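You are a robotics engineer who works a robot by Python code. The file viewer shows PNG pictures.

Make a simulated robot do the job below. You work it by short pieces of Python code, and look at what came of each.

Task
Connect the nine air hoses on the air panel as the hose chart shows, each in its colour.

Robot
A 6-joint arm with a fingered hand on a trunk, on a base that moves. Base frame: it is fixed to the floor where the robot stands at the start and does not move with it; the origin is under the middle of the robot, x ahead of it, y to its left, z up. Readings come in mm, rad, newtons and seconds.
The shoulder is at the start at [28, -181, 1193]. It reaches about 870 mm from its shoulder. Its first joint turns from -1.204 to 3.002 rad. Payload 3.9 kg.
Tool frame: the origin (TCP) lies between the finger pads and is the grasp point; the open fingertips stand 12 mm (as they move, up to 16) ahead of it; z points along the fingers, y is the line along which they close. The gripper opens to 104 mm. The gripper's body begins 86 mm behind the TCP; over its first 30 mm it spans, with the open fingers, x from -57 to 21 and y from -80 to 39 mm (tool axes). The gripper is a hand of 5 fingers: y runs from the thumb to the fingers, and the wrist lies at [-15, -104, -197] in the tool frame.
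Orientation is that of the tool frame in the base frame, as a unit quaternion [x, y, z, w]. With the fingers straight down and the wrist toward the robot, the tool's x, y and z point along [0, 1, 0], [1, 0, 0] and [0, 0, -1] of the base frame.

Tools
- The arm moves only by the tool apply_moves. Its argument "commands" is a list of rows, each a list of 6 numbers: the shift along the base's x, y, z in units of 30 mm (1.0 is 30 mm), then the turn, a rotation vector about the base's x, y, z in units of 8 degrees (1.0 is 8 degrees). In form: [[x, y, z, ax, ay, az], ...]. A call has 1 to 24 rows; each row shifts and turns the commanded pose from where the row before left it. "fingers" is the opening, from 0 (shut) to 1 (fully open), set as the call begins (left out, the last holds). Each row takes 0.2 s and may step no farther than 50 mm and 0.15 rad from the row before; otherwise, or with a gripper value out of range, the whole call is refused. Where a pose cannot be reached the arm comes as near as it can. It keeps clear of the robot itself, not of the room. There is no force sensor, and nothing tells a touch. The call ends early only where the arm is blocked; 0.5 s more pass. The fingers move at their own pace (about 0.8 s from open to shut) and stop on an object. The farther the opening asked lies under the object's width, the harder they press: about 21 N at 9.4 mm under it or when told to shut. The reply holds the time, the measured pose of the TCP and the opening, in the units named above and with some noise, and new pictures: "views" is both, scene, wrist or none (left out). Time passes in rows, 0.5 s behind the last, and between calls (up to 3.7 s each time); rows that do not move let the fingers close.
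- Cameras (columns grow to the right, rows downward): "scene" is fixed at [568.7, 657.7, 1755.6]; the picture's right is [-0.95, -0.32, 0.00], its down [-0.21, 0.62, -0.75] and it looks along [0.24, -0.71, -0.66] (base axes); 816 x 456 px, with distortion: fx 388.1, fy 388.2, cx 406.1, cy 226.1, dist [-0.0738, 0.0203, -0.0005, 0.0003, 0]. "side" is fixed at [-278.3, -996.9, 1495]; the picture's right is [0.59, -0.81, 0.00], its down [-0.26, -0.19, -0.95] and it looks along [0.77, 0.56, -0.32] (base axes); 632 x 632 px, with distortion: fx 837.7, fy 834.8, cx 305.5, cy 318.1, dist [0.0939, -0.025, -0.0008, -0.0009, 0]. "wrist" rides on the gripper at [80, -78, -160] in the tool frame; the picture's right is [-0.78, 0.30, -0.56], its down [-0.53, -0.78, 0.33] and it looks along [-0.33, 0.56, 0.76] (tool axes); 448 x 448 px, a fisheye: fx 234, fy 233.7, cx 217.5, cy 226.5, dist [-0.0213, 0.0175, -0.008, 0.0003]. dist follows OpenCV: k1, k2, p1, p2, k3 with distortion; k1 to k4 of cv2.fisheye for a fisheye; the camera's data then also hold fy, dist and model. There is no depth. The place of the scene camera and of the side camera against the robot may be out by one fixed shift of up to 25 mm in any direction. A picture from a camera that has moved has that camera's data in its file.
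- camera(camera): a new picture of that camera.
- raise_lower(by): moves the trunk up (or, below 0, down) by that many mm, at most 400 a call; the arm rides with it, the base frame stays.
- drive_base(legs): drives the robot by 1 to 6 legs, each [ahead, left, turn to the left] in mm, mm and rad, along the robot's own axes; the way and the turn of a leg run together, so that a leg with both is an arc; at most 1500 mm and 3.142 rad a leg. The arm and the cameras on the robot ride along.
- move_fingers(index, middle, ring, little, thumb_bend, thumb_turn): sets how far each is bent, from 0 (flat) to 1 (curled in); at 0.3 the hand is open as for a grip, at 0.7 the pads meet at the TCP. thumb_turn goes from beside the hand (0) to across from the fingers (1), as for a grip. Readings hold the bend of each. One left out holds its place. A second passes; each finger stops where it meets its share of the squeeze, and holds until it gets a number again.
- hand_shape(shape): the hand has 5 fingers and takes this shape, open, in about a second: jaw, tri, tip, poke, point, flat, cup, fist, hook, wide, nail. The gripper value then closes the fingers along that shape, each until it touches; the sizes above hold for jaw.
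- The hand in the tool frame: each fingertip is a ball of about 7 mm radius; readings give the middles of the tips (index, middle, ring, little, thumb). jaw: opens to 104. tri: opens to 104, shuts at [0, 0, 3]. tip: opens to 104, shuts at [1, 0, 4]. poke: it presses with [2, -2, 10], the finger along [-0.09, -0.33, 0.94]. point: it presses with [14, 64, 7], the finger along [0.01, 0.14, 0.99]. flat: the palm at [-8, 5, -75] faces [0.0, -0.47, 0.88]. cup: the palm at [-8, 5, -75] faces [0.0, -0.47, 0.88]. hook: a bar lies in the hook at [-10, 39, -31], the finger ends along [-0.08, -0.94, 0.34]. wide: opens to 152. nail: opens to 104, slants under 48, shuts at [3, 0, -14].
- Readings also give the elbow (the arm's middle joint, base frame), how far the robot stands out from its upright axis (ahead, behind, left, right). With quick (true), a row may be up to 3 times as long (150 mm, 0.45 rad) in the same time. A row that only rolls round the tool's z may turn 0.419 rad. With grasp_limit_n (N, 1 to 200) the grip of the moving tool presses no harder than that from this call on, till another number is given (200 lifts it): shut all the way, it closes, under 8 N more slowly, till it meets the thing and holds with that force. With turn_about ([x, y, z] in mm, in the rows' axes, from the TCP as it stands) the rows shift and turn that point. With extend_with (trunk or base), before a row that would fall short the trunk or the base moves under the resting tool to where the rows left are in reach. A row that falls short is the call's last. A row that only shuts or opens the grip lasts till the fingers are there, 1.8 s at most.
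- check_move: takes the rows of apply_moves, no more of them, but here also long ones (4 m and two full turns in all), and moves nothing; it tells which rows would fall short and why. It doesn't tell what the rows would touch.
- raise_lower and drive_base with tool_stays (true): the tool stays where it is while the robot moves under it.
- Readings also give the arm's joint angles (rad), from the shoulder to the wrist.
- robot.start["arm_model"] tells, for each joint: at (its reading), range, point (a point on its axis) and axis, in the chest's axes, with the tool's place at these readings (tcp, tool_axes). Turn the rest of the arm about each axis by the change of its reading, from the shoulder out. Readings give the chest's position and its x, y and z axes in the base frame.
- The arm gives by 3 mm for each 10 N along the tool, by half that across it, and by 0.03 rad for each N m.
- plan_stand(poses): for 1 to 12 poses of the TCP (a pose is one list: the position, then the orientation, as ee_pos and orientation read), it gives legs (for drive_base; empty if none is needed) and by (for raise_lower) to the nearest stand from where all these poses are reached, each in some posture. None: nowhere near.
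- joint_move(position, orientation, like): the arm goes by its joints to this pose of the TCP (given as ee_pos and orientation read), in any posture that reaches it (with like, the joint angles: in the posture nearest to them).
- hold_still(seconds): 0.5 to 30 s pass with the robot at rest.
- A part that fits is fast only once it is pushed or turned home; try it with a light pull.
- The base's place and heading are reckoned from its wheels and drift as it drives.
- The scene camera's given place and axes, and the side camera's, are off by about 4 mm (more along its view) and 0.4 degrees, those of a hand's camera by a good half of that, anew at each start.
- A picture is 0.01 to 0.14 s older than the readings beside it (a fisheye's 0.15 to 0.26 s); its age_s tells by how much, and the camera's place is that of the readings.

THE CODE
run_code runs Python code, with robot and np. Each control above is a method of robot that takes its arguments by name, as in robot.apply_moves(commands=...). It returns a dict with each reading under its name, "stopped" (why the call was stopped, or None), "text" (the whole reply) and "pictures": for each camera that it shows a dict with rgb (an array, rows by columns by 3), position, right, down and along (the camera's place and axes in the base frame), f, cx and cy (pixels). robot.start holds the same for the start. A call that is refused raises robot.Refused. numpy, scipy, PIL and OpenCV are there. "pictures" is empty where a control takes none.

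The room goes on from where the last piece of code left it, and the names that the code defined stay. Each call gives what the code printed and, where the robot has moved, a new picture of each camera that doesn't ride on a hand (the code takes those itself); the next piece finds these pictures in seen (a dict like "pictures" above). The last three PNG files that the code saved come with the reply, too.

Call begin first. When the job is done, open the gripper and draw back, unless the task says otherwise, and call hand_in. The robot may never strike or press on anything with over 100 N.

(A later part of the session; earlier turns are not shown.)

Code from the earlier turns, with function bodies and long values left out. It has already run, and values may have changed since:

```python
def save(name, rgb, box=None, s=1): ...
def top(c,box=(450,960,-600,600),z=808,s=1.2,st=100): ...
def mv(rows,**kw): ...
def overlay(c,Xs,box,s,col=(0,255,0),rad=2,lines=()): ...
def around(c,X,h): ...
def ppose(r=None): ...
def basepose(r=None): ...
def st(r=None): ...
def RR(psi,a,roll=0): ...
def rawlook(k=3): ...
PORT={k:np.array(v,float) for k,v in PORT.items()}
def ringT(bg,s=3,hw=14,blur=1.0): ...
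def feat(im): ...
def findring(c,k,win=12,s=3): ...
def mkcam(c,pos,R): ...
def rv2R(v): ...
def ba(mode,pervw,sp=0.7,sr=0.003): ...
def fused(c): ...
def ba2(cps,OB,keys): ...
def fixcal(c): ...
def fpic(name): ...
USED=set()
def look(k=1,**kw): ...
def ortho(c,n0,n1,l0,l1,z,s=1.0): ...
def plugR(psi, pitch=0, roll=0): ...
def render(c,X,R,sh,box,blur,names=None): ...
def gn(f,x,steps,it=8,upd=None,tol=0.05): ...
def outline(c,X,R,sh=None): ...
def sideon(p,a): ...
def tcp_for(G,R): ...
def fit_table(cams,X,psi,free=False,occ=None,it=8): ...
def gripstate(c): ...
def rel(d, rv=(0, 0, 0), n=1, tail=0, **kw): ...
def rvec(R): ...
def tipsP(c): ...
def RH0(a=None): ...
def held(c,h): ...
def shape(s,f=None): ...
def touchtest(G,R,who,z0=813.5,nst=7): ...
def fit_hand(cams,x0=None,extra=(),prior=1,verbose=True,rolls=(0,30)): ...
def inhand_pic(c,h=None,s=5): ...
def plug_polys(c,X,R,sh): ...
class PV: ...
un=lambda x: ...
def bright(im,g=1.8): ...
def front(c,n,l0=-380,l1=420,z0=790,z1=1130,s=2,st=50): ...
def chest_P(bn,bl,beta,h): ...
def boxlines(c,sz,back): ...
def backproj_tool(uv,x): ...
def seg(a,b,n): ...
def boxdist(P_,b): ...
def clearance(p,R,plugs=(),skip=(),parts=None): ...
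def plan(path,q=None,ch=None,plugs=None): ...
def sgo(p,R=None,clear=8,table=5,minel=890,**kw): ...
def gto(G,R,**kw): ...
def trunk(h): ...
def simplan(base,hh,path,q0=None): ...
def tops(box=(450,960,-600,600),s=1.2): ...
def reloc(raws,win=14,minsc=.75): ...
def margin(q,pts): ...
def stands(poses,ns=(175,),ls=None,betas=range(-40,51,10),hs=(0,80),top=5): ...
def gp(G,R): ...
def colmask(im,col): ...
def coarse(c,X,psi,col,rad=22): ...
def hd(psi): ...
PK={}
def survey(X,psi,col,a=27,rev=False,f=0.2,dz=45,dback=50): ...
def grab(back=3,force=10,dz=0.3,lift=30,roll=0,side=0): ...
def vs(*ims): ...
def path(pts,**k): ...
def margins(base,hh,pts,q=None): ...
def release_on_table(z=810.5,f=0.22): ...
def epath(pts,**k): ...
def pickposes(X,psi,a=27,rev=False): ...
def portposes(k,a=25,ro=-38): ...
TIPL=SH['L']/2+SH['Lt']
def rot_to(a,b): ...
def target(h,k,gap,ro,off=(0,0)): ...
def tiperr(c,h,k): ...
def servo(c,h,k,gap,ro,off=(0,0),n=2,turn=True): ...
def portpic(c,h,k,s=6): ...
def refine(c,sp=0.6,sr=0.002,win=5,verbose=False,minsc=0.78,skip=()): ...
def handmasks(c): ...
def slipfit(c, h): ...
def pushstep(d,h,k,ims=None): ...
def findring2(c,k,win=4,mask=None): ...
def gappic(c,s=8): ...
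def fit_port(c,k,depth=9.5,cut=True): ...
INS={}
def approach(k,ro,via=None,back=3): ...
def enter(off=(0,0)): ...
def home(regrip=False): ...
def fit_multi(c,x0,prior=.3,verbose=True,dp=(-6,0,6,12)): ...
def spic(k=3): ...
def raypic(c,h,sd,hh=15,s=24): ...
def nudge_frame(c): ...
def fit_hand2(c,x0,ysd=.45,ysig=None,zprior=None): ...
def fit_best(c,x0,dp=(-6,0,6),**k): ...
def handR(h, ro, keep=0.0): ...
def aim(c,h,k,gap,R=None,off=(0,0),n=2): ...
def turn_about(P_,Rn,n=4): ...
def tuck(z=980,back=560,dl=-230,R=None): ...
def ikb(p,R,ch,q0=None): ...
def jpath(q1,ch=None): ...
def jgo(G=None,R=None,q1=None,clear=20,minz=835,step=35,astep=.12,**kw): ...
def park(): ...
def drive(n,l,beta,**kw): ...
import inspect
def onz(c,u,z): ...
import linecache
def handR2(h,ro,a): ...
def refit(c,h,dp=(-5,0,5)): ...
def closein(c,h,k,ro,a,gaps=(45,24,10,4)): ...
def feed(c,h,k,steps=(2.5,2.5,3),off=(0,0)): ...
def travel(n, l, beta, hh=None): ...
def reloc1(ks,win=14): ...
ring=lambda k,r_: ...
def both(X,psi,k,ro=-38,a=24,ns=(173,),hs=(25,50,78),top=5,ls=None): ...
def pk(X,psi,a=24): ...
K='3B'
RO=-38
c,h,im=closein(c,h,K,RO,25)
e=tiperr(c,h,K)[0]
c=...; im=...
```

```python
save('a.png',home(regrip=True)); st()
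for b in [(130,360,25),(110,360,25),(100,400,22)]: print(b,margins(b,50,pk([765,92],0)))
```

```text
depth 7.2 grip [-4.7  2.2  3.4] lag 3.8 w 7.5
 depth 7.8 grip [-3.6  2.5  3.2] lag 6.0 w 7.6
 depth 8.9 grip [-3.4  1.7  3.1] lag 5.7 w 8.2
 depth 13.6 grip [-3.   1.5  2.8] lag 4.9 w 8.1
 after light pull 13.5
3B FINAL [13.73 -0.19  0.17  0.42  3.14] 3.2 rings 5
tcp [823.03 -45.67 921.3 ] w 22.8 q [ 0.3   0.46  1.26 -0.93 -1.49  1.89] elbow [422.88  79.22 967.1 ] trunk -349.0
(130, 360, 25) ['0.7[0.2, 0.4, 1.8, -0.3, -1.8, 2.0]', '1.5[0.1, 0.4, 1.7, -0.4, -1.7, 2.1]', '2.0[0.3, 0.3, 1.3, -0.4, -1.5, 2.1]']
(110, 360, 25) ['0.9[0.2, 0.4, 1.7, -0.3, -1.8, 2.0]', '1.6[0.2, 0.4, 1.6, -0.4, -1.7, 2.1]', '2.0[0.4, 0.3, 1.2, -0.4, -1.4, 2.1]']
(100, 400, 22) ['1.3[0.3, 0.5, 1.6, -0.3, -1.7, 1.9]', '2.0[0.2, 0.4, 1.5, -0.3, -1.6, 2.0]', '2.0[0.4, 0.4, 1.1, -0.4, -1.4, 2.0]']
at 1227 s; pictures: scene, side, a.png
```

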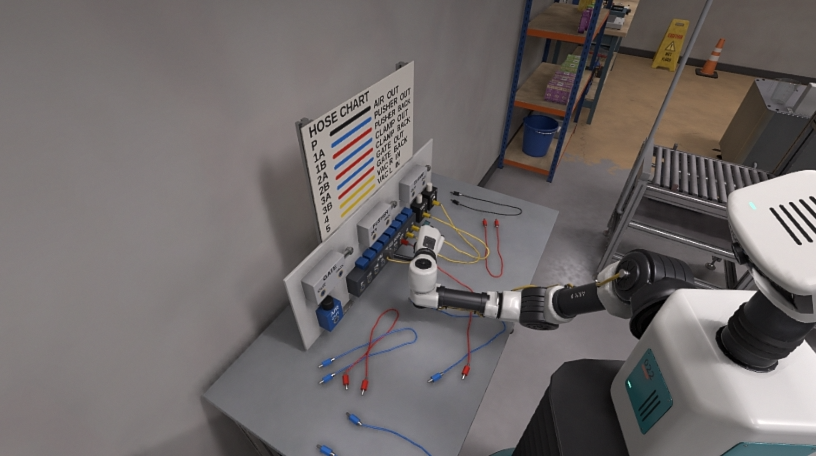

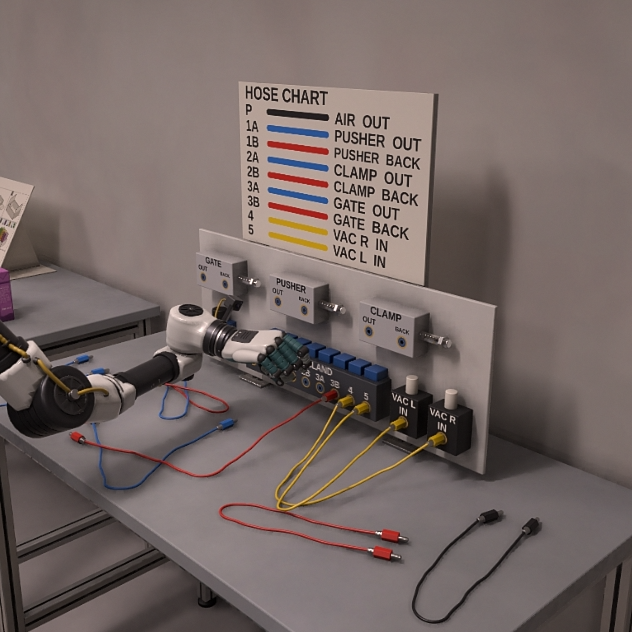

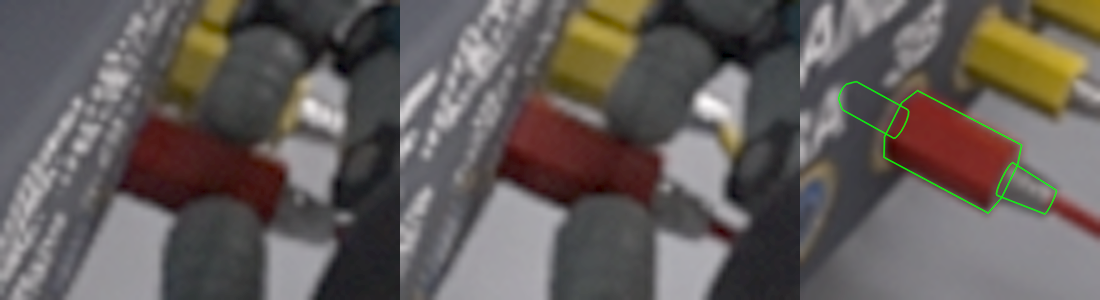

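```python
def home(regrip=True):
    k=INS['k']; d=INS['d']; assert INS['in']; ims=[]
    if regrip:
        rel([-1.5,0,0]); mv([[0]*6]*2,fingers=0.19); c=look(1); x,rms,(Xp,Rp,_)=fit_port(c,k,d); g=gripstate(c)-Xp
        up=-c['tR'][:,2]*[0,1,1]; up/=np.linalg.norm(up); dl=np.clip((1.2*up-g)[1:],-3,3)
        print(' regrip depth',round(x[0],1),'g',g.round(1)); rel([np.clip(-4-g[0],-7,2),dl[0],dl[1]],n=3)
    mv([[0]*6]*2,fingers=0.0,grasp_limit_n=200); tot=0; c=look(1); x,rms,(Xp,Rp,_)=fit_port(c,k,d); t0_=c['rp'][0]; d0=x[0]; ok=False
    for i in range(7):
        rel([3,0,0],n=2); tot+=3; c=look(1); x,rms,(Xp,Rp,_)=fit_port(c,k,min(x[0]+1.5,13.5)); g=gripstate(c)-Xp; lag=tot-(c['rp'][0]-t0_)
        print(f' depth {x[0]:.1f} grip {g.round(1)} lag {lag:.1f} w {c["width"]}')
        if x[0]>12.4 and (ok or lag>3.5): ok=True; break
        ok=x[0]>12.4
        if g[0]>3 or lag>9 or c['width']<5: break
    ims.append(gappic(c,5)); INS['d']=x[0]; INS['ok']=ok
    rel([-max(lag,0),0,0],n=2)
    if not ok: print('NOT HOME'); return np.hstack(ims)
    mv([[0]*6]*2,fingers=0.19); mv([[0]*6],fingers=0.0,grasp_limit_n=5); rel([-5,0,0],n=4); c=look(1); x,rms,(Xp,Rp,_)=fit_port(c,k,13.5); print(' after light pull',round(x[0],1)); ims.append(gappic(c,5))
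    mv([[0]*6]*2,fingers=0.21); USED.add(k); R=ppose()[1]
    rel(-R[:,2]*30+[-5,0,0],n=4); rel([-40,0,35],n=3); c=look(2); x,rms,(Xp,Rp,_)=fit_port(c,k,13.5); print(k,'FINAL',x[:5],round(rms,1),'rings',len(c['ob']))
    ims.append(bright(overlay(c,[],around(c,Xp,30),5,lines=outline(c,Xp,Rp)),1.4)); return np.hstack(ims)
gto([775,20,945],RR(5,24,-10))
drive(115,362,25)
jgo([720,80,940],RR(25,20)); reloc([rawlook(1)]); print(basepose())
TILT=24.
im=survey([765,92],0,'blue',a=24); save('a.png',im); st()
```

```text
base [123.1 354.1  24.5]
reloc [-1.05 -0.48] 0.05 [10] maxres 0.11
reloc [-0.03  0.01] 0.0 [10] maxres 0.12
(np.float64(121.95818000536545), np.float64(353.02946084655446), np.float64(24.567371715833993))
plug [761.68  92.61 806.9 ] 2.6 score 1.0 rms [3.3] | free [761.65  92.66 807.17] 2.7 [ 0.37 -4.8 ] rings 4
tcp [714.59  93.62 839.3 ] w 21.5 q [ 0.18  0.37  1.61 -0.39 -1.68  2.04] elbow [326.34 122.61 944.1 ] trunk -349.0
at 1235 s; pictures: scene, side, a.png
```

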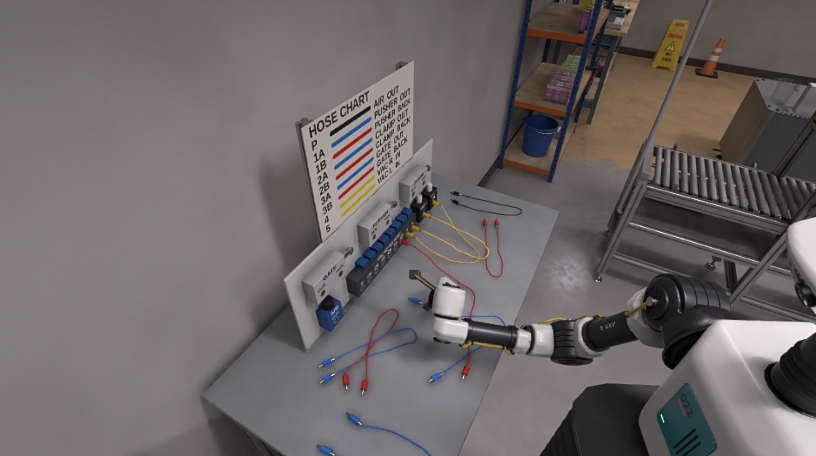

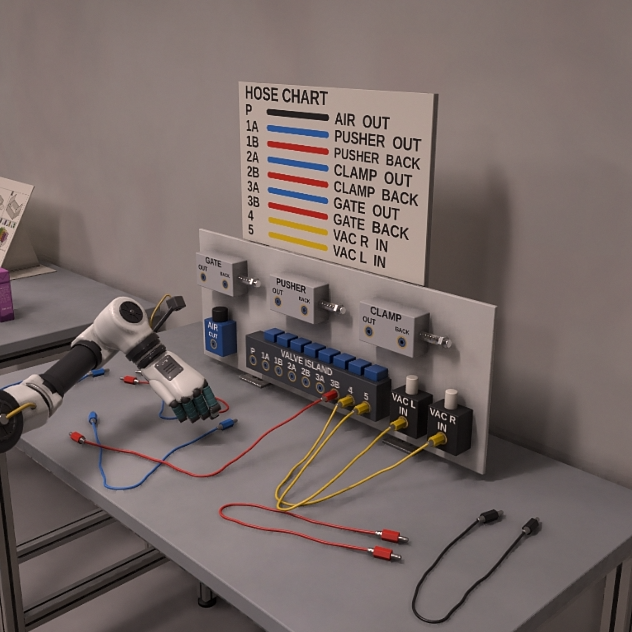

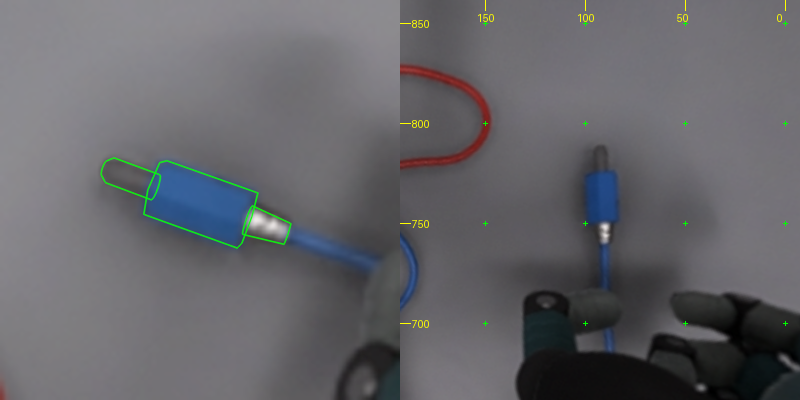

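```python
im=grab(back=3,force=10); save('a.png',im)
c=PK['c2']; h=refit(c,dict(x=[3,0,-1,0,0,0]))
K='3A'; RO=-38
path([([745,50,880],RR(0,26,-12))])
drive(175,358,25); st()
path([([795,-15,882],RR(0,26,-38))]); reloc([rawlook(1)]); print(basepose())
c=look(2); h=refit(c,h); print(tiperr(c,h,K),[o[0] for o in c['ob']],c['width'])
c,h,im=closein(c,h,K,RO,25); save('b.png',im); st()
```

```text
tips before [[ -2.75 -17.89   0.64]
 [ -3.14  18.51   2.52]] after [ -2.39 -11.16  -0.2   -2.61  14.64   1.28] w 11.3
width 11.6
fit [ 3.4 -0.  -1.4 -2.  -1.2 -7.8] [3.86, 3.86, 3.91] tip spread [0.  0.2 0.2]
base [170.8 361.7  24.7]
tcp [800.39  54.79 865.  ] w 11.6 q [ 0.26  0.41  1.46 -0.56 -1.59  2.  ] elbow [402.79 125.06 954.1 ] trunk -349.0
reloc [ 0.81 -0.61] 0.05 [6] maxres 0.19
reloc [0.04 0.04] -0.02 [5] maxres 0.05
(np.float64(171.2870983578876), np.float64(360.93022496387255), np.float64(24.764691752526904))
fit [  3.8   0.   -2.4  -1.5   1.9 -10.1] [7.21, 7.26, 7.26] tip spread [0.  0.  0.1]
(array([-68.66,   1.24,   7.58]), array([1.29, 3.91])) ['PB', 'CO', '2A', '2B', '3A'] 11.3
clear at home [(7.3, 'thumb', 'valve'), (7.7, 'index', 'valve')] plug axis [1.   0.03 0.04]
fit [ 3.9  0.  -2.4 -1.3  1.8 -8.7] [4.79, 4.79, 4.8] tip spread [0.  0.3 0. ]
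45 err [-44.94   1.32  -0.92] [1.84 2.02] rings 6 w 11.3
fit [ 3.8  0.  -3.2  1.4  0.6 -9.2] [3.75, 3.82, 3.84] tip spread [0.  0.  0.3]
24 err [-23.71  -0.31  -0.67] [ 3.22 -0.62] rings 6 w 11.3
fit [ 3.9  0.1 -3.1  1.2  0.5 -8.7] [3.48, 3.49, 3.5] tip spread [0.  0.1 0.1]
10 err [-11.4   -0.75  -1.1 ] [ 3.06 -0.51] rings 6 w 11.3
fit [ 4.   0.  -2.1 -0.6  0.5 -8.7] [6.23] tip spread [0.]
4 err [-3.52  1.59  1.  ] [1.6  0.57] rings 3 w 11.2
tcp [865.92 -25.31 866.1 ] w 11.2 q [ 0.47  0.43  0.82 -1.03 -1.29  2.11] elbow [460.92 145.58 982.3 ] trunk -349.0
at 1258 s; pictures: scene, side, a.png, b.png
```

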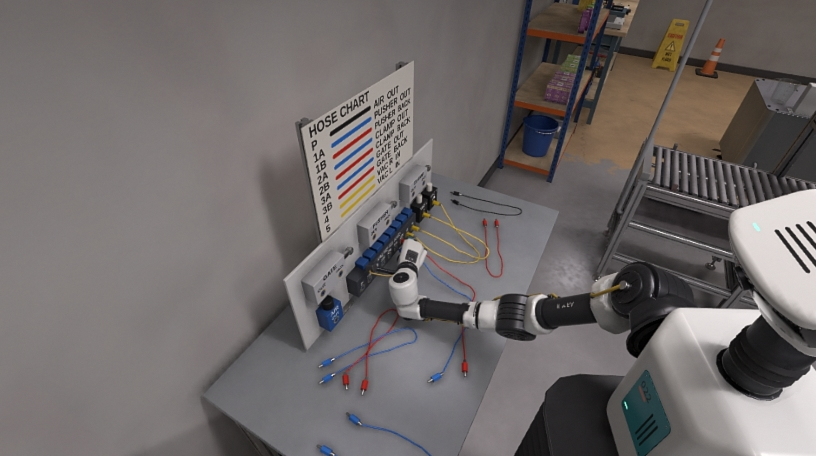

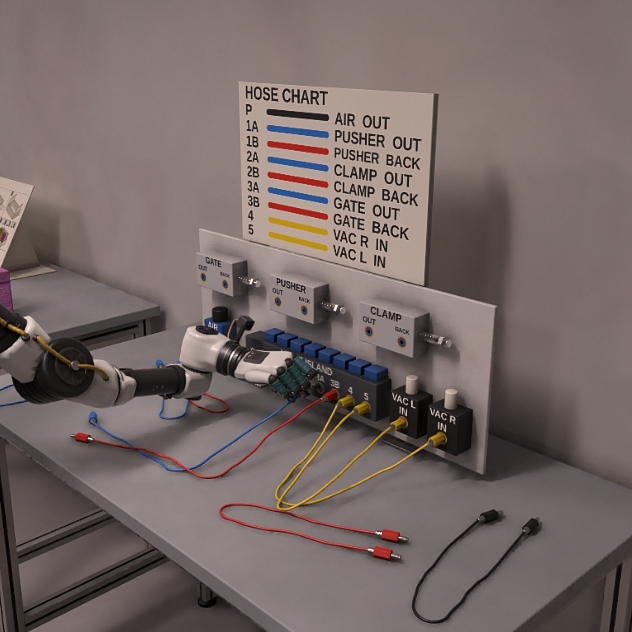

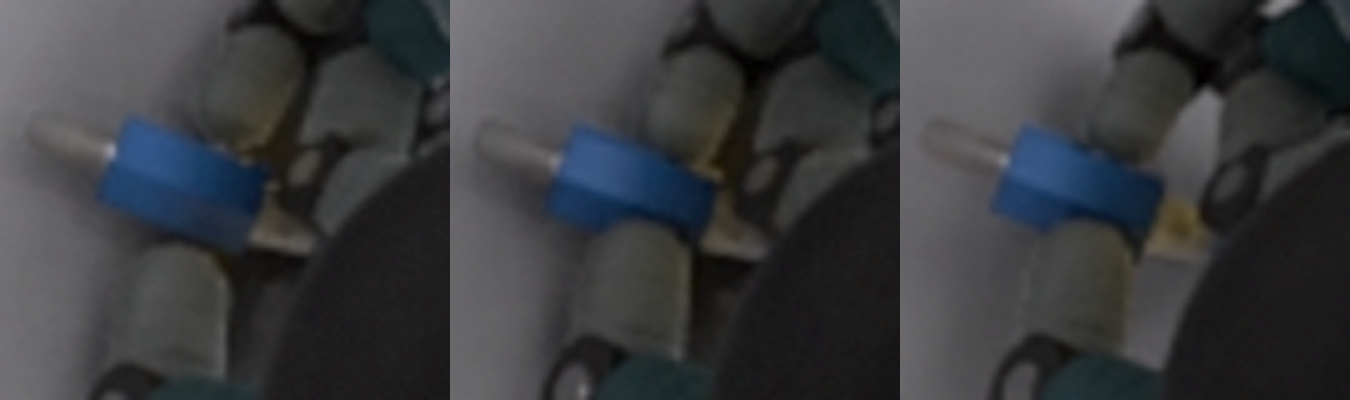

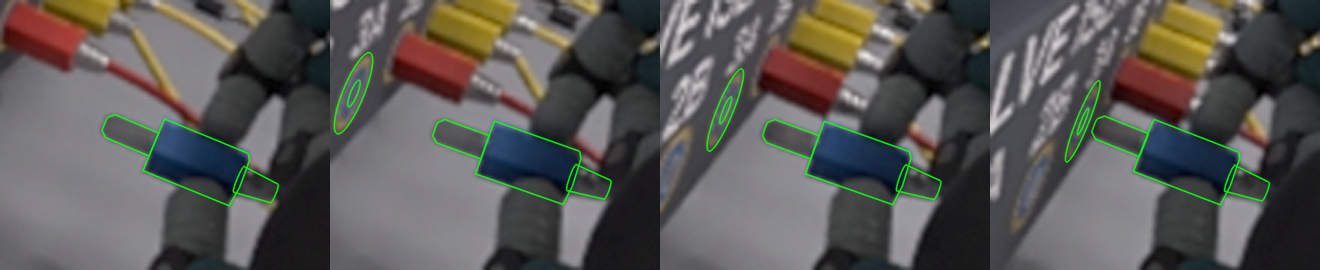

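```python
c,hs,im=feed(c,h,K,steps=(2.5,2.5,3,2),off=(0.3,0.3)); save('b.png',im)
if INS['in'] and INS['d']>5.5: save('a.png',home()); st()
save('t.png',tops((450,960,-560,600),1.1))
```

```text
cmd [ 2.7 -1.  -0.6] rigid tip [-0.88 -0.29  0.18] | seen tip [-1.01 -0.13  0.17] ang [2.14 0.73] slip [-0.1 -0.  -0.1  0.3  0.4  0.2] w 11.2 rings 3
cmd [2.5 0.  0. ] rigid tip [ 1.82 -0.04  0.84] | seen tip [1.71 0.73 0.03] ang [ 2.95 -0.77] slip [-0.1  0.3 -0.1  1.9 -0.2  0. ] w 11.2 rings 3
cmd [2.5 0.  0. ] rigid tip [ 3.48 -1.05  1.23] | seen tip [ 2.7  -0.54 -0.46] ang [ 2.22 -2.45] slip [-0.7  0.4 -0.1  2.3 -2.   0.6] w 11.2 rings 3
cmd [ 3.   0.9 -0.4] rigid tip [ 6.01 -0.28  0.5 ] | seen tip [ 4.14 -1.34 -0.78] ang [-0.87 -1.87] slip [-1.9  0.2 -0.1 -0.4 -3.4 -0.9] w 10.0 rings 3
cmd [ 2.   0.6 -0. ] rigid tip [ 8.23 -0.16  0.63] | seen tip [ 6.54 -1.01 -1.01] ang [-0.42 -2.35] slip [-1.7  0.2 -0.2  0.3 -3.5  1.7] w 9.9 rings 3
in True 6.540761167627693
 regrip depth 6.9 g [-2.2  0.5  2.5]
 depth 7.2 grip [-4.   0.7  0.6] lag 2.6 w 8.6
 depth 8.7 grip [-3.5 -0.   1. ] lag 3.1 w 8.7
 depth 9.5 grip [-3.4  0.1  0.7] lag 3.8 w 8.7
 depth 13.0 grip [-3.8 -0.1  0.6] lag 4.7 w 9.1
 after light pull 13.0
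3A FINAL [13.03 -0.11  0.2  -0.51  1.97] 2.6 rings 6
tcp [818.6   -6.56 919.3 ] w 22.2 q [ 0.29  0.46  1.28 -0.93 -1.5   1.89] elbow [419.44 115.46 968.6 ] trunk -349.0
at 1285 s; pictures: scene, side, a.png, t.png
```

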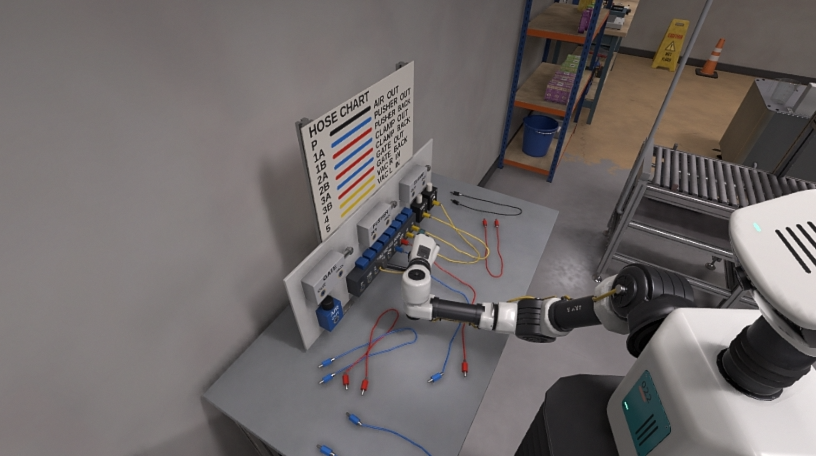

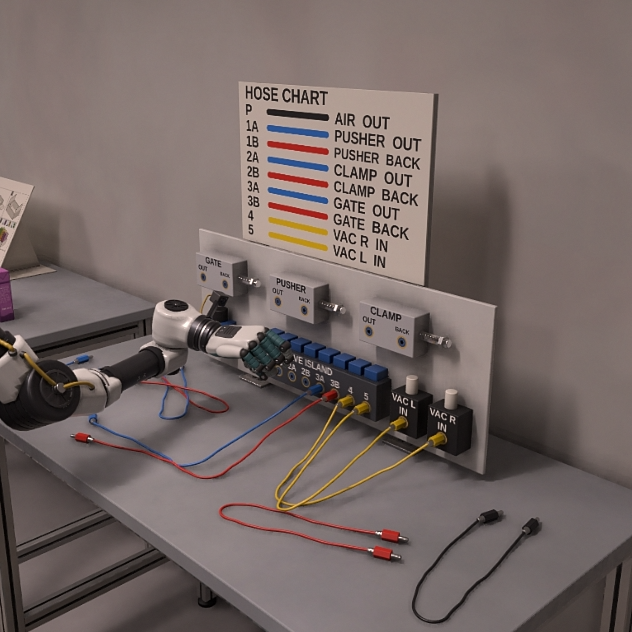

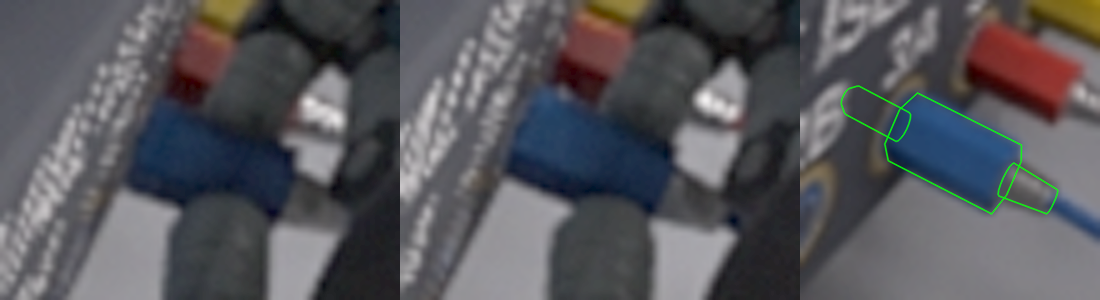

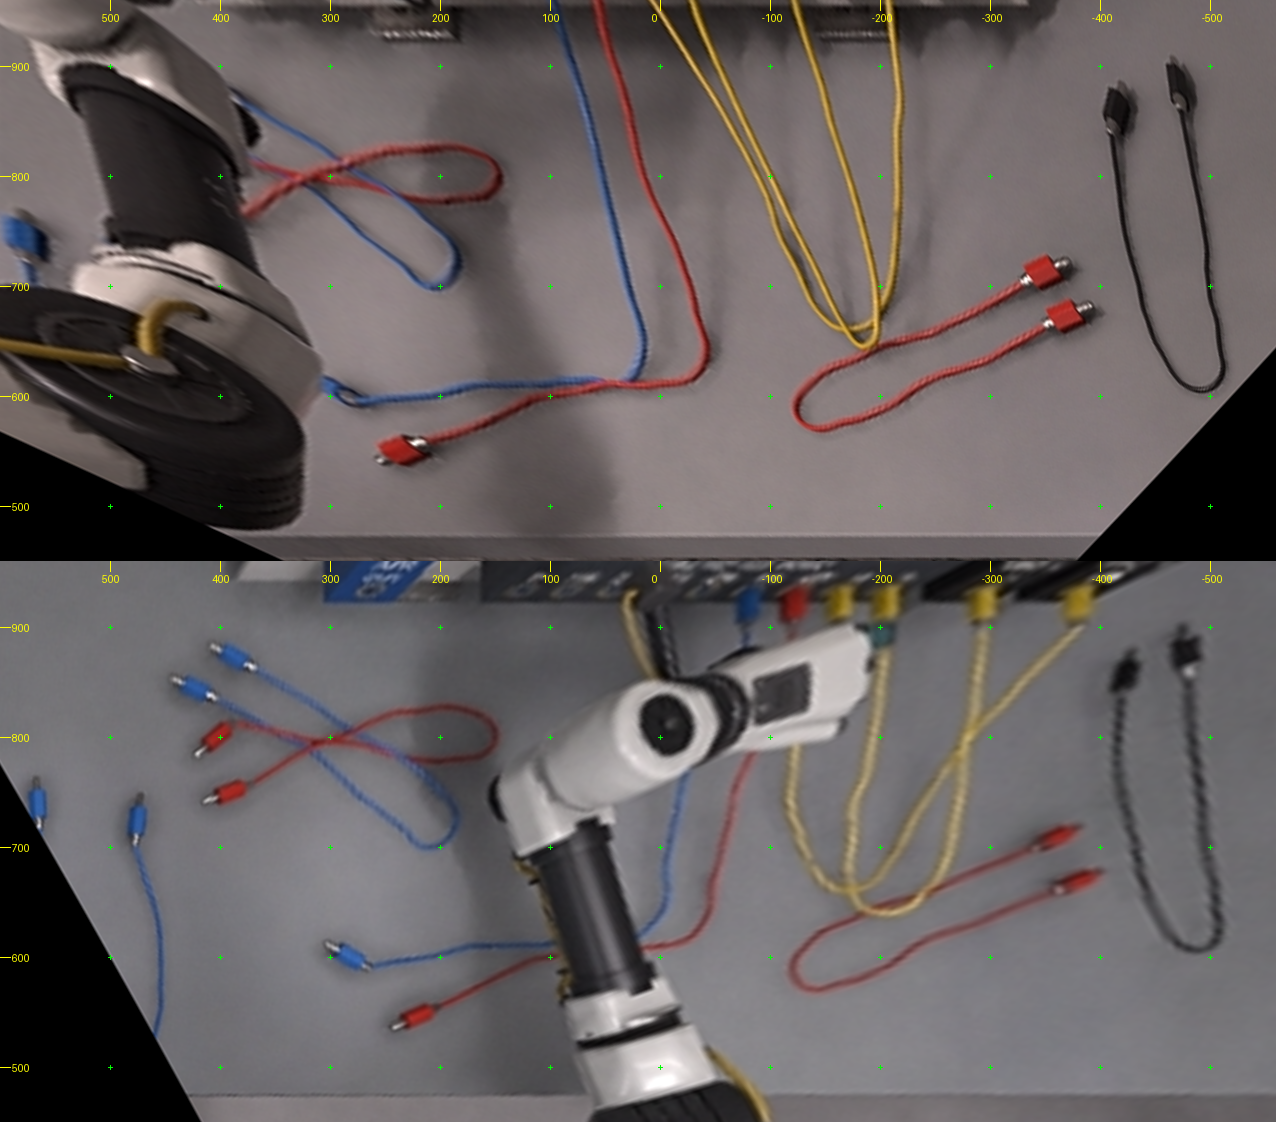

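```python
c=look(4)
for k in ('3A','3B','4'):
    x,rms,_=fit_port(c,k,13.5); print(k,x.round(2),round(rms,1))
save('a.png',bright(overlay(c,[],around(c,PORT['3B']-[12,0,0],45),10),1.6))
```

```text
3A [13.16 -0.1   0.26 -0.29  2.26  0.51] 2.6
3B [13.58 -0.21  0.15  0.09  2.16  7.75] 3.7
4 [13.7  -0.22  0.27  0.23  0.89 -7.78] 6.6
at 1287 s; pictures: scene, side, a.png
```

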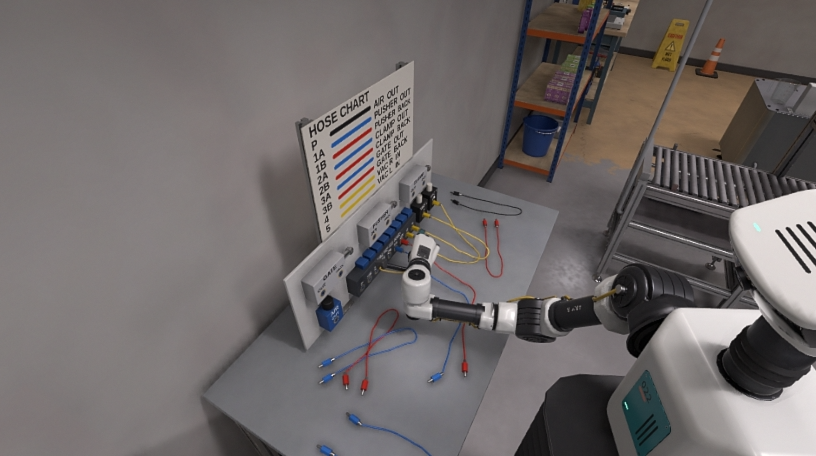

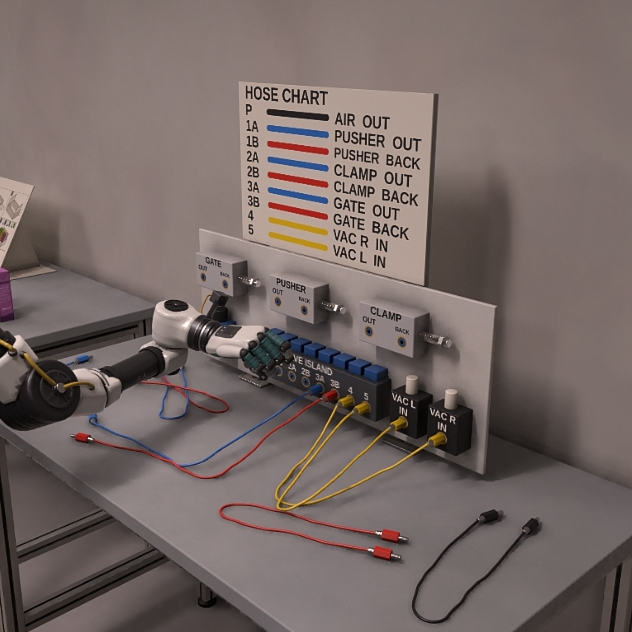

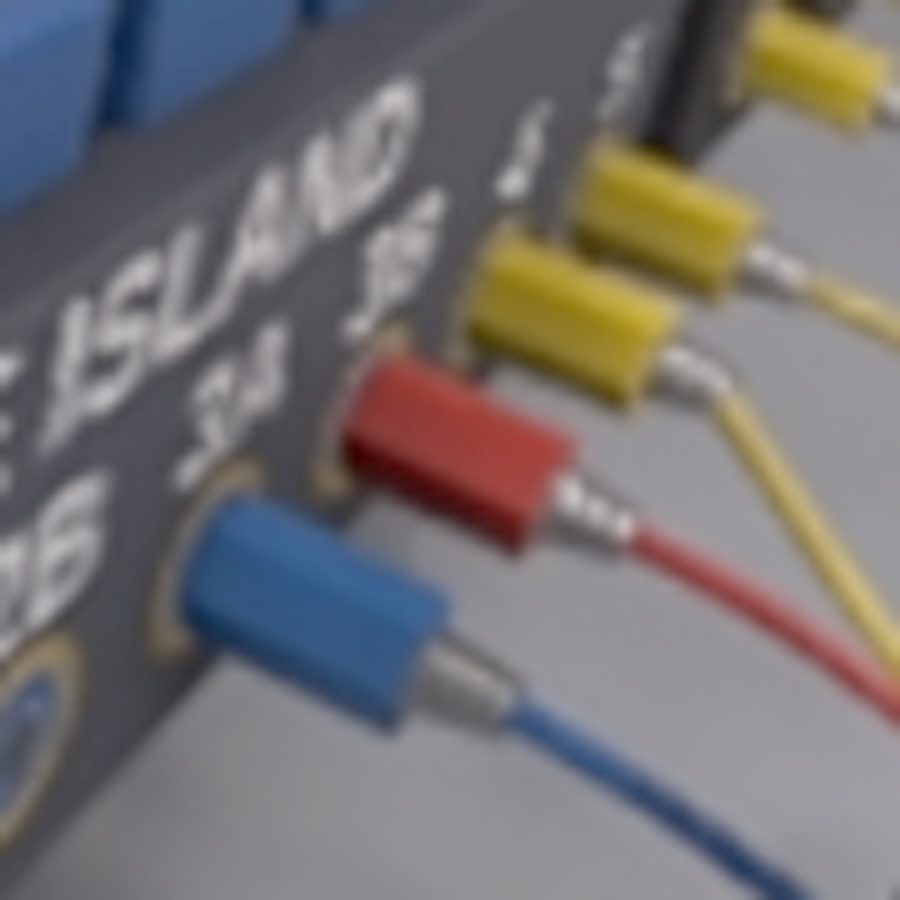

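```python
def repush(k,ro=-38,a=26,push=6):
    USED.discard(k); R=RR(0,a,ro); G=PORT[k]+[13.5-TIPL-4,0,0]-R[:,2]*1.0
    gto(G-R[:,2]*30-[5,0,0],R,clear=3,fingers=0.19); c=look(1); rel(G-R[:,2]*12-gripstate(c),rvec(R@c['tR'].T),n=3); c=look(1); rel(G-gripstate(c),n=3)
    mv([[0]*6]*2,fingers=0.0,grasp_limit_n=200); c=look(1); x,rms,(Xp,_,_)=fit_port(c,k,13.3); print('held',round(x[0],2),(gripstate(c)-Xp).round(1),c['width']); t0_=c['rp'][0]
    for i in range(push//3):
        rel([3,0,0],n=2); c=look(1); x,rms,(Xp,_,_)=fit_port(c,k,13.3); lag=3*(i+1)-(c['rp'][0]-t0_); print(round(x[0],2),(gripstate(c)-Xp).round(1),'lag',round(lag,1))
    rel([-max(lag,0),0,0],n=2); mv([[0]*6]*2,fingers=0.21); USED.add(k); R=ppose()[1]
    rel(-R[:,2]*30+[-5,0,0],n=4); rel([-40,0,35],n=3); c=look(3); x,rms,_=fit_port(c,k,13.5); print(k,'FINAL',x[:5].round(2),round(rms,1),len(c['ob'])); return c
c=repush('3A'); print(fit_port(c,'3B',13.5)[0])
```

```text
held 13.23 [-3.9  0.8  1.1] 7.1
13.43 [-3.5  0.6  0.8] lag 2.4
14.22 [-2.8  0.7  0.8] lag 4.1
3A FINAL [13.97 -0.09  0.11  0.09  0.62] 2.8 5
[13.81 -0.14  0.2   0.06  1.96  7.33]
at 1302 s; pictures: scene, side
```

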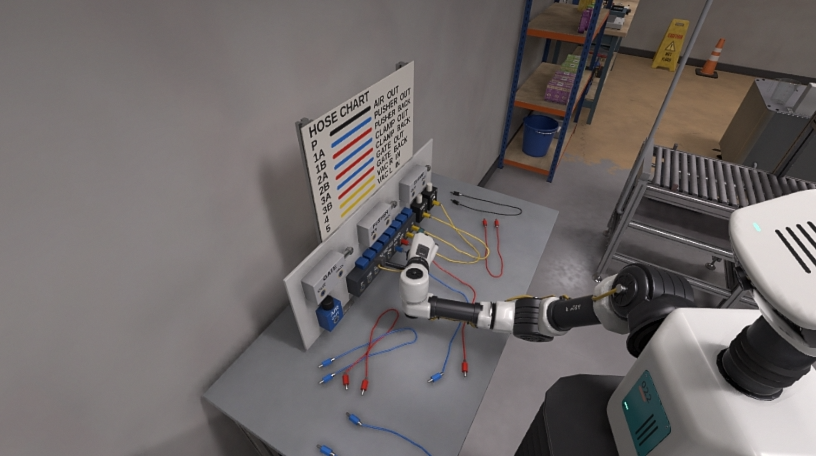

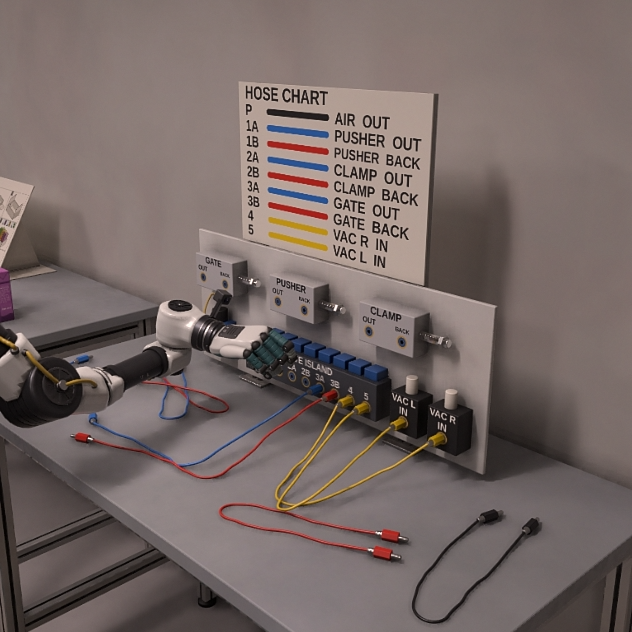

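```python
src=inspect.getsource(home).replace("if x[0]>12.4 and (ok or lag>3.5): ok=True; break","if x[0]>12.4 and ok: break").replace("range(7)","range(8)")
exec(compile(src,'home2','exec'),globals()); linecache.cache['home2']=(len(src),None,src.splitlines(True),'home2')
for psi in (-62,-70):
  for a in (24,15,8):
    print(psi,a,stands(pickposes([708,-358],psi,a),ns=(100,173),ls=np.arange(-500,301,100),betas=range(-60,21,10),hs=(25,78),top=2))
for ro in (0,-20,-38):
    R=RR(0,24,ro); print(ro,clearance(*gp(PORT['CB']-[15,0,0],R),USED)[:2],stands(portposes('CB',24,ro),ns=(173,),hs=(78,),top=2))
```

```text
-62 24 []
-62 15 []
-62 8 []
-70 24 []
-70 15 []
-70 8 []
0 [(6.0, 'thumb', 'cylc'), (7.1, 'index', 'cylc')] [(np.float64(1.57), 173, 195, 10, 78, [0.9, 0.3, 0.9, -0.4, -1.4, 1.7]), (np.float64(1.16), 173, 295, 10, 78, [1.0, 0.5, 0.7, -0.3, -1.2, 1.6])]
-20 [(6.0, 'thumb', 'cylc'), (7.1, 'index', 'cylc')] [(np.float64(1.58), 173, 190, 20, 78, [0.7, 0.5, 1.1, -0.7, -1.4, 1.8]), (np.float64(1.53), 173, 190, 10, 78, [0.9, 0.2, 0.8, -0.9, -1.3, 1.8])]
-38 [(6.0, 'thumb', 'cylc'), (7.1, 'index', 'cylc')] [(np.float64(1.9), 173, 186, 20, 78, [0.7, 0.4, 0.9, -1.0, -1.3, 1.9]), (np.float64(1.59), 173, 286, 20, 78, [0.6, 0.6, 0.8, -0.9, -1.2, 1.9])]
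at 1302 s; pictures: none, as the robot has not moved
```

```python
pts=pk([750,397],110,15)+[([750,330,900],RR(100,30)),([730,280,1050],RR(70,55)),([700,260,1200],RR(40,75)),([700,260,1420],RR(20,80))]
for b in [(120,640,5),(80,640,5),(60,600,10),(100,700,0),(60,680,0)]: print(b,margins(b,78,pts))
travel(80,640,5,78)
jgo([730,300,930],RR(70,15)); reloc([rawlook(1)]); print(basepose())
c=look(3); save('t.png',top(c,(660,920,110,470),803,3.5,50)); save('w.png',bright(c['rgb'],1.3),s=2)
```

```text
(120, 640, 5) ['2.2[0.8, 0.4, 1.1, 0.8, -1.3, -0.4]', '1.7[0.8, 0.4, 0.9, 0.8, -1.2, -0.5]', '1.7[0.7, 0.3, 0.9, 0.7, -1.1, -0.5]', '2.3[0.7, 0.5, 1.0, 1.0, -1.3, -0.2]', '1.0[0.3, 0.9, 1.6, 1.3, -0.9, 0.7]', 'X', '2.1[1.0, 0.6, 2.0, 0.2, -1.5, 1.8]']
(80, 640, 5) ['1.0[1.0, 0.3, 0.6, 0.7, -1.2, -0.6]', 'X', 'X', '0.9[1.0, 0.4, 0.6, 1.0, -1.2, -0.4]', '1.6[0.5, 0.7, 1.4, 1.2, -1.0, 0.6]', '0.8[0.3, 0.9, 1.9, 0.5, -0.7, 1.9]', '2.5[1.0, 0.5, 1.8, 0.1, -1.5, 1.7]']
(60, 600, 10) ['1.3[1.0, 0.4, 0.7, 0.7, -1.2, -0.4]', 'X', '0.4[1.0, 0.3, 0.4, 0.8, -0.9, -0.6]', '1.4[0.9, 0.5, 0.8, 1.0, -1.2, -0.3]', '1.4[0.4, 0.8, 1.5, 1.2, -0.9, 0.7]', '0.6[0.2, 1.0, 1.9, 0.4, -0.7, 2.1]', '2.5[1.0, 0.5, 1.9, 0.0, -1.5, 1.7]']
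(100, 700, 0) ['X', 'X', 'X', 'X', '1.8[0.7, 0.7, 1.2, 1.3, -1.1, 0.4]', '0.9[0.4, 0.9, 1.8, 0.7, -0.7, 1.7]', '2.3[1.0, 0.6, 1.8, 0.2, -1.4, 1.7]']
(60, 680, 0) ['X', 'X', 'X', 'X', '2.2[0.8, 0.6, 1.1, 1.2, -1.1, 0.3]', '1.8[0.5, 0.7, 1.7, 0.7, -0.8, 1.5]', '2.3[1.1, 0.4, 1.6, 0.1, -1.3, 1.6]']
base [ 78.5 360.    4.5]
base [ 78.3 644.    4.2]
tcp [578.71 355.33 962.  ] w 22.8 q [ 0.21  0.21  2.05 -0.17 -1.65  1.02] elbow [205.39 407.05 962.4 ] trunk -376.0
reloc [-1.04 -2.63] -0.38 [7] maxres 0.06
reloc [-0.03 -0.06] 0.02 [9] maxres 0.15
(np.float64(79.37796406523505), np.float64(645.188754704138), np.float64(3.8329431673341103))
at 1317 s; pictures: scene, side, t.png, w.png
```

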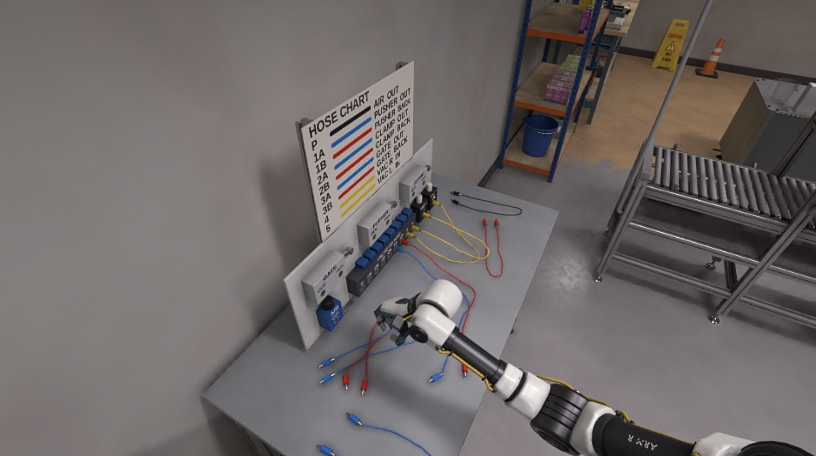

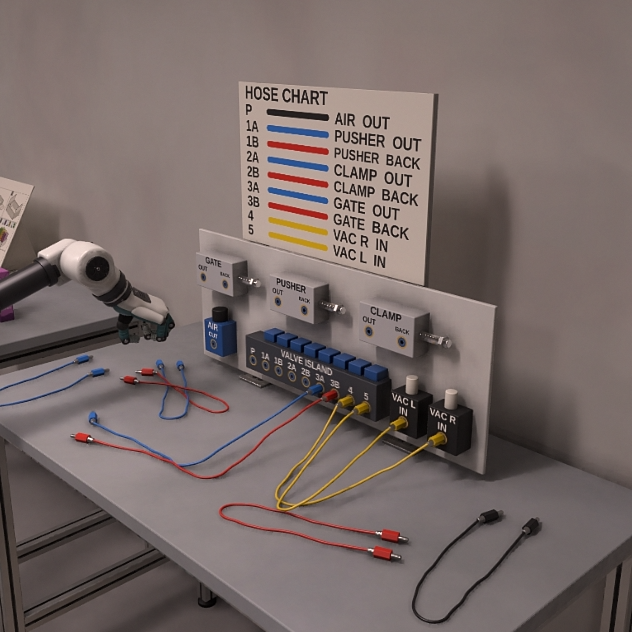

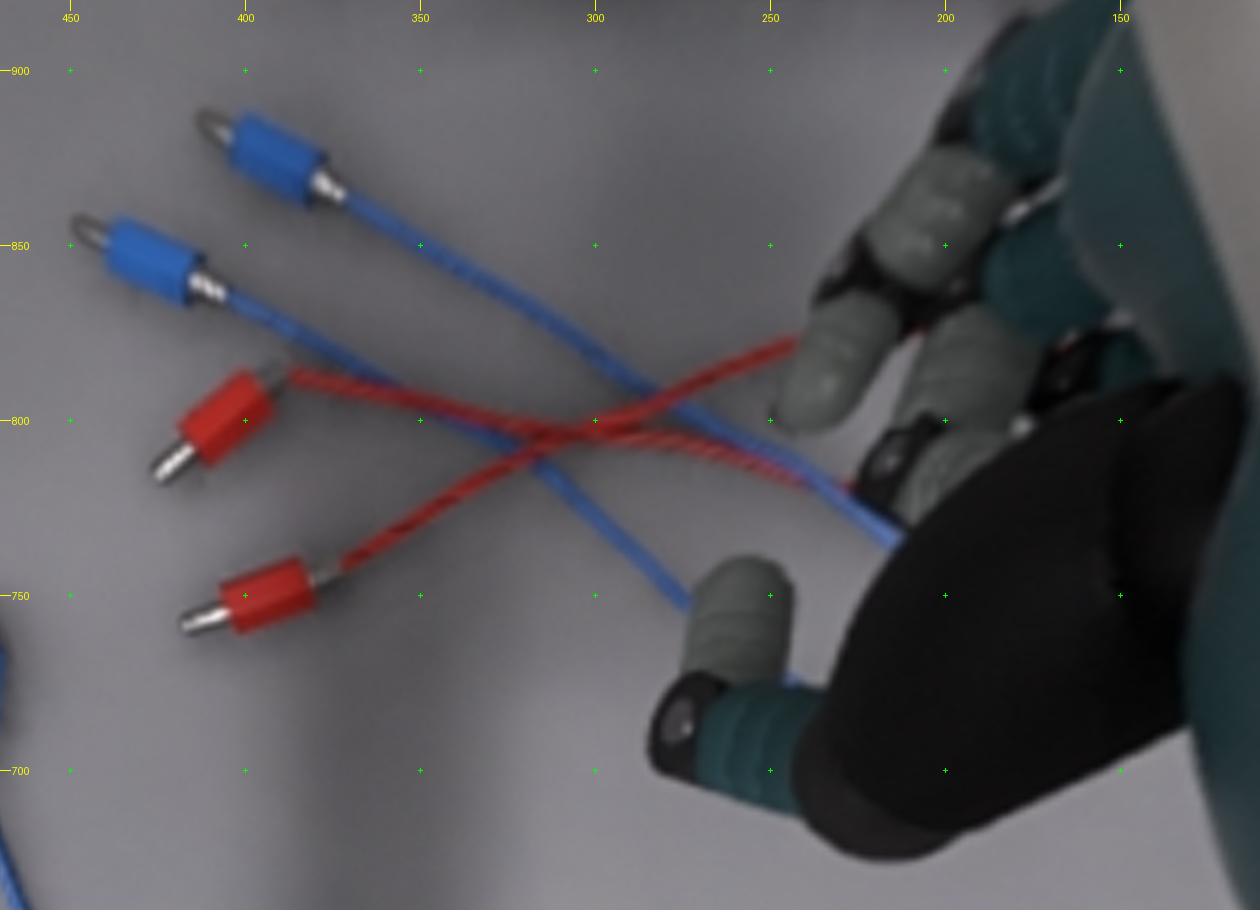

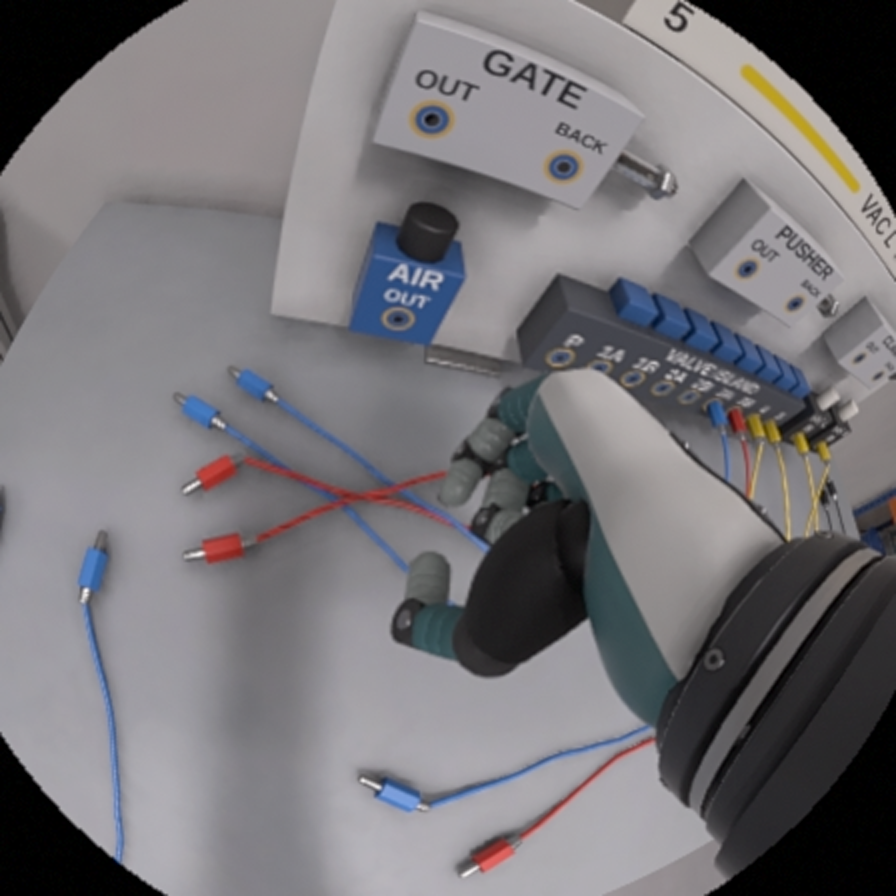

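```python
drive(135,610,5); reloc([rawlook(1)])
im=survey([750,393],107,'red',a=15); save('b.png',im)
im=grab(back=2,force=10); save('a.png',im); st()
pts=[([755,340,880],RR(100,28)),([760,290,980],RR(80,50))]
print(margins(basepose(),78,pts)); path(pts,step=12)
drive(60,610,5,tool_stays=True)
pts=[([765,270,1060],RR(45,65))]
print(margins(basepose(),78,pts)); path(pts,step=12); st()
```

```text
base [139.3 614.1   5. ]
reloc [0.94 0.17] 0.08 [6] maxres 0.1
reloc [ 0.03 -0.  ] -0.0 [6] maxres 0.1
plug [748.74 392.22 806.9 ] 110.3 score 0.99 rms [4.7] | free [748.88 392.21 806.63] 109.9 [-1.43 -3.01] rings 1
tips before [[ -1.71 -19.25  -0.21]
 [ -2.26  16.66   0.73]] after [ -0.72 -13.52   1.07  -0.25  11.28   1.4 ] w 9.0
width 8.9
tcp [751.45 392.62 823.8 ] w 8.9 q [ 0.56  0.27  1.2   0.67 -1.21 -0.32] elbow [ 365.41  363.67 1015.3 ] trunk -376.0
['2.4[0.6, 0.4, 1.2, 1.0, -1.2, -0.1]', '1.8[0.4, 0.7, 1.4, 1.3, -1.0, 0.4]']
base [ 59.6 613.6   4.9]
['1.7[0.5, 0.5, 1.5, 0.6, -0.7, 1.2]']
tcp [ 769.93  278.89 1053.1 ] w 8.7 q [ 0.54  0.49  1.45  0.55 -0.76  1.21] elbow [ 272.33  289.03 1033.2 ] trunk -376.0
at 1343 s; pictures: scene, side, b.png, a.png
```

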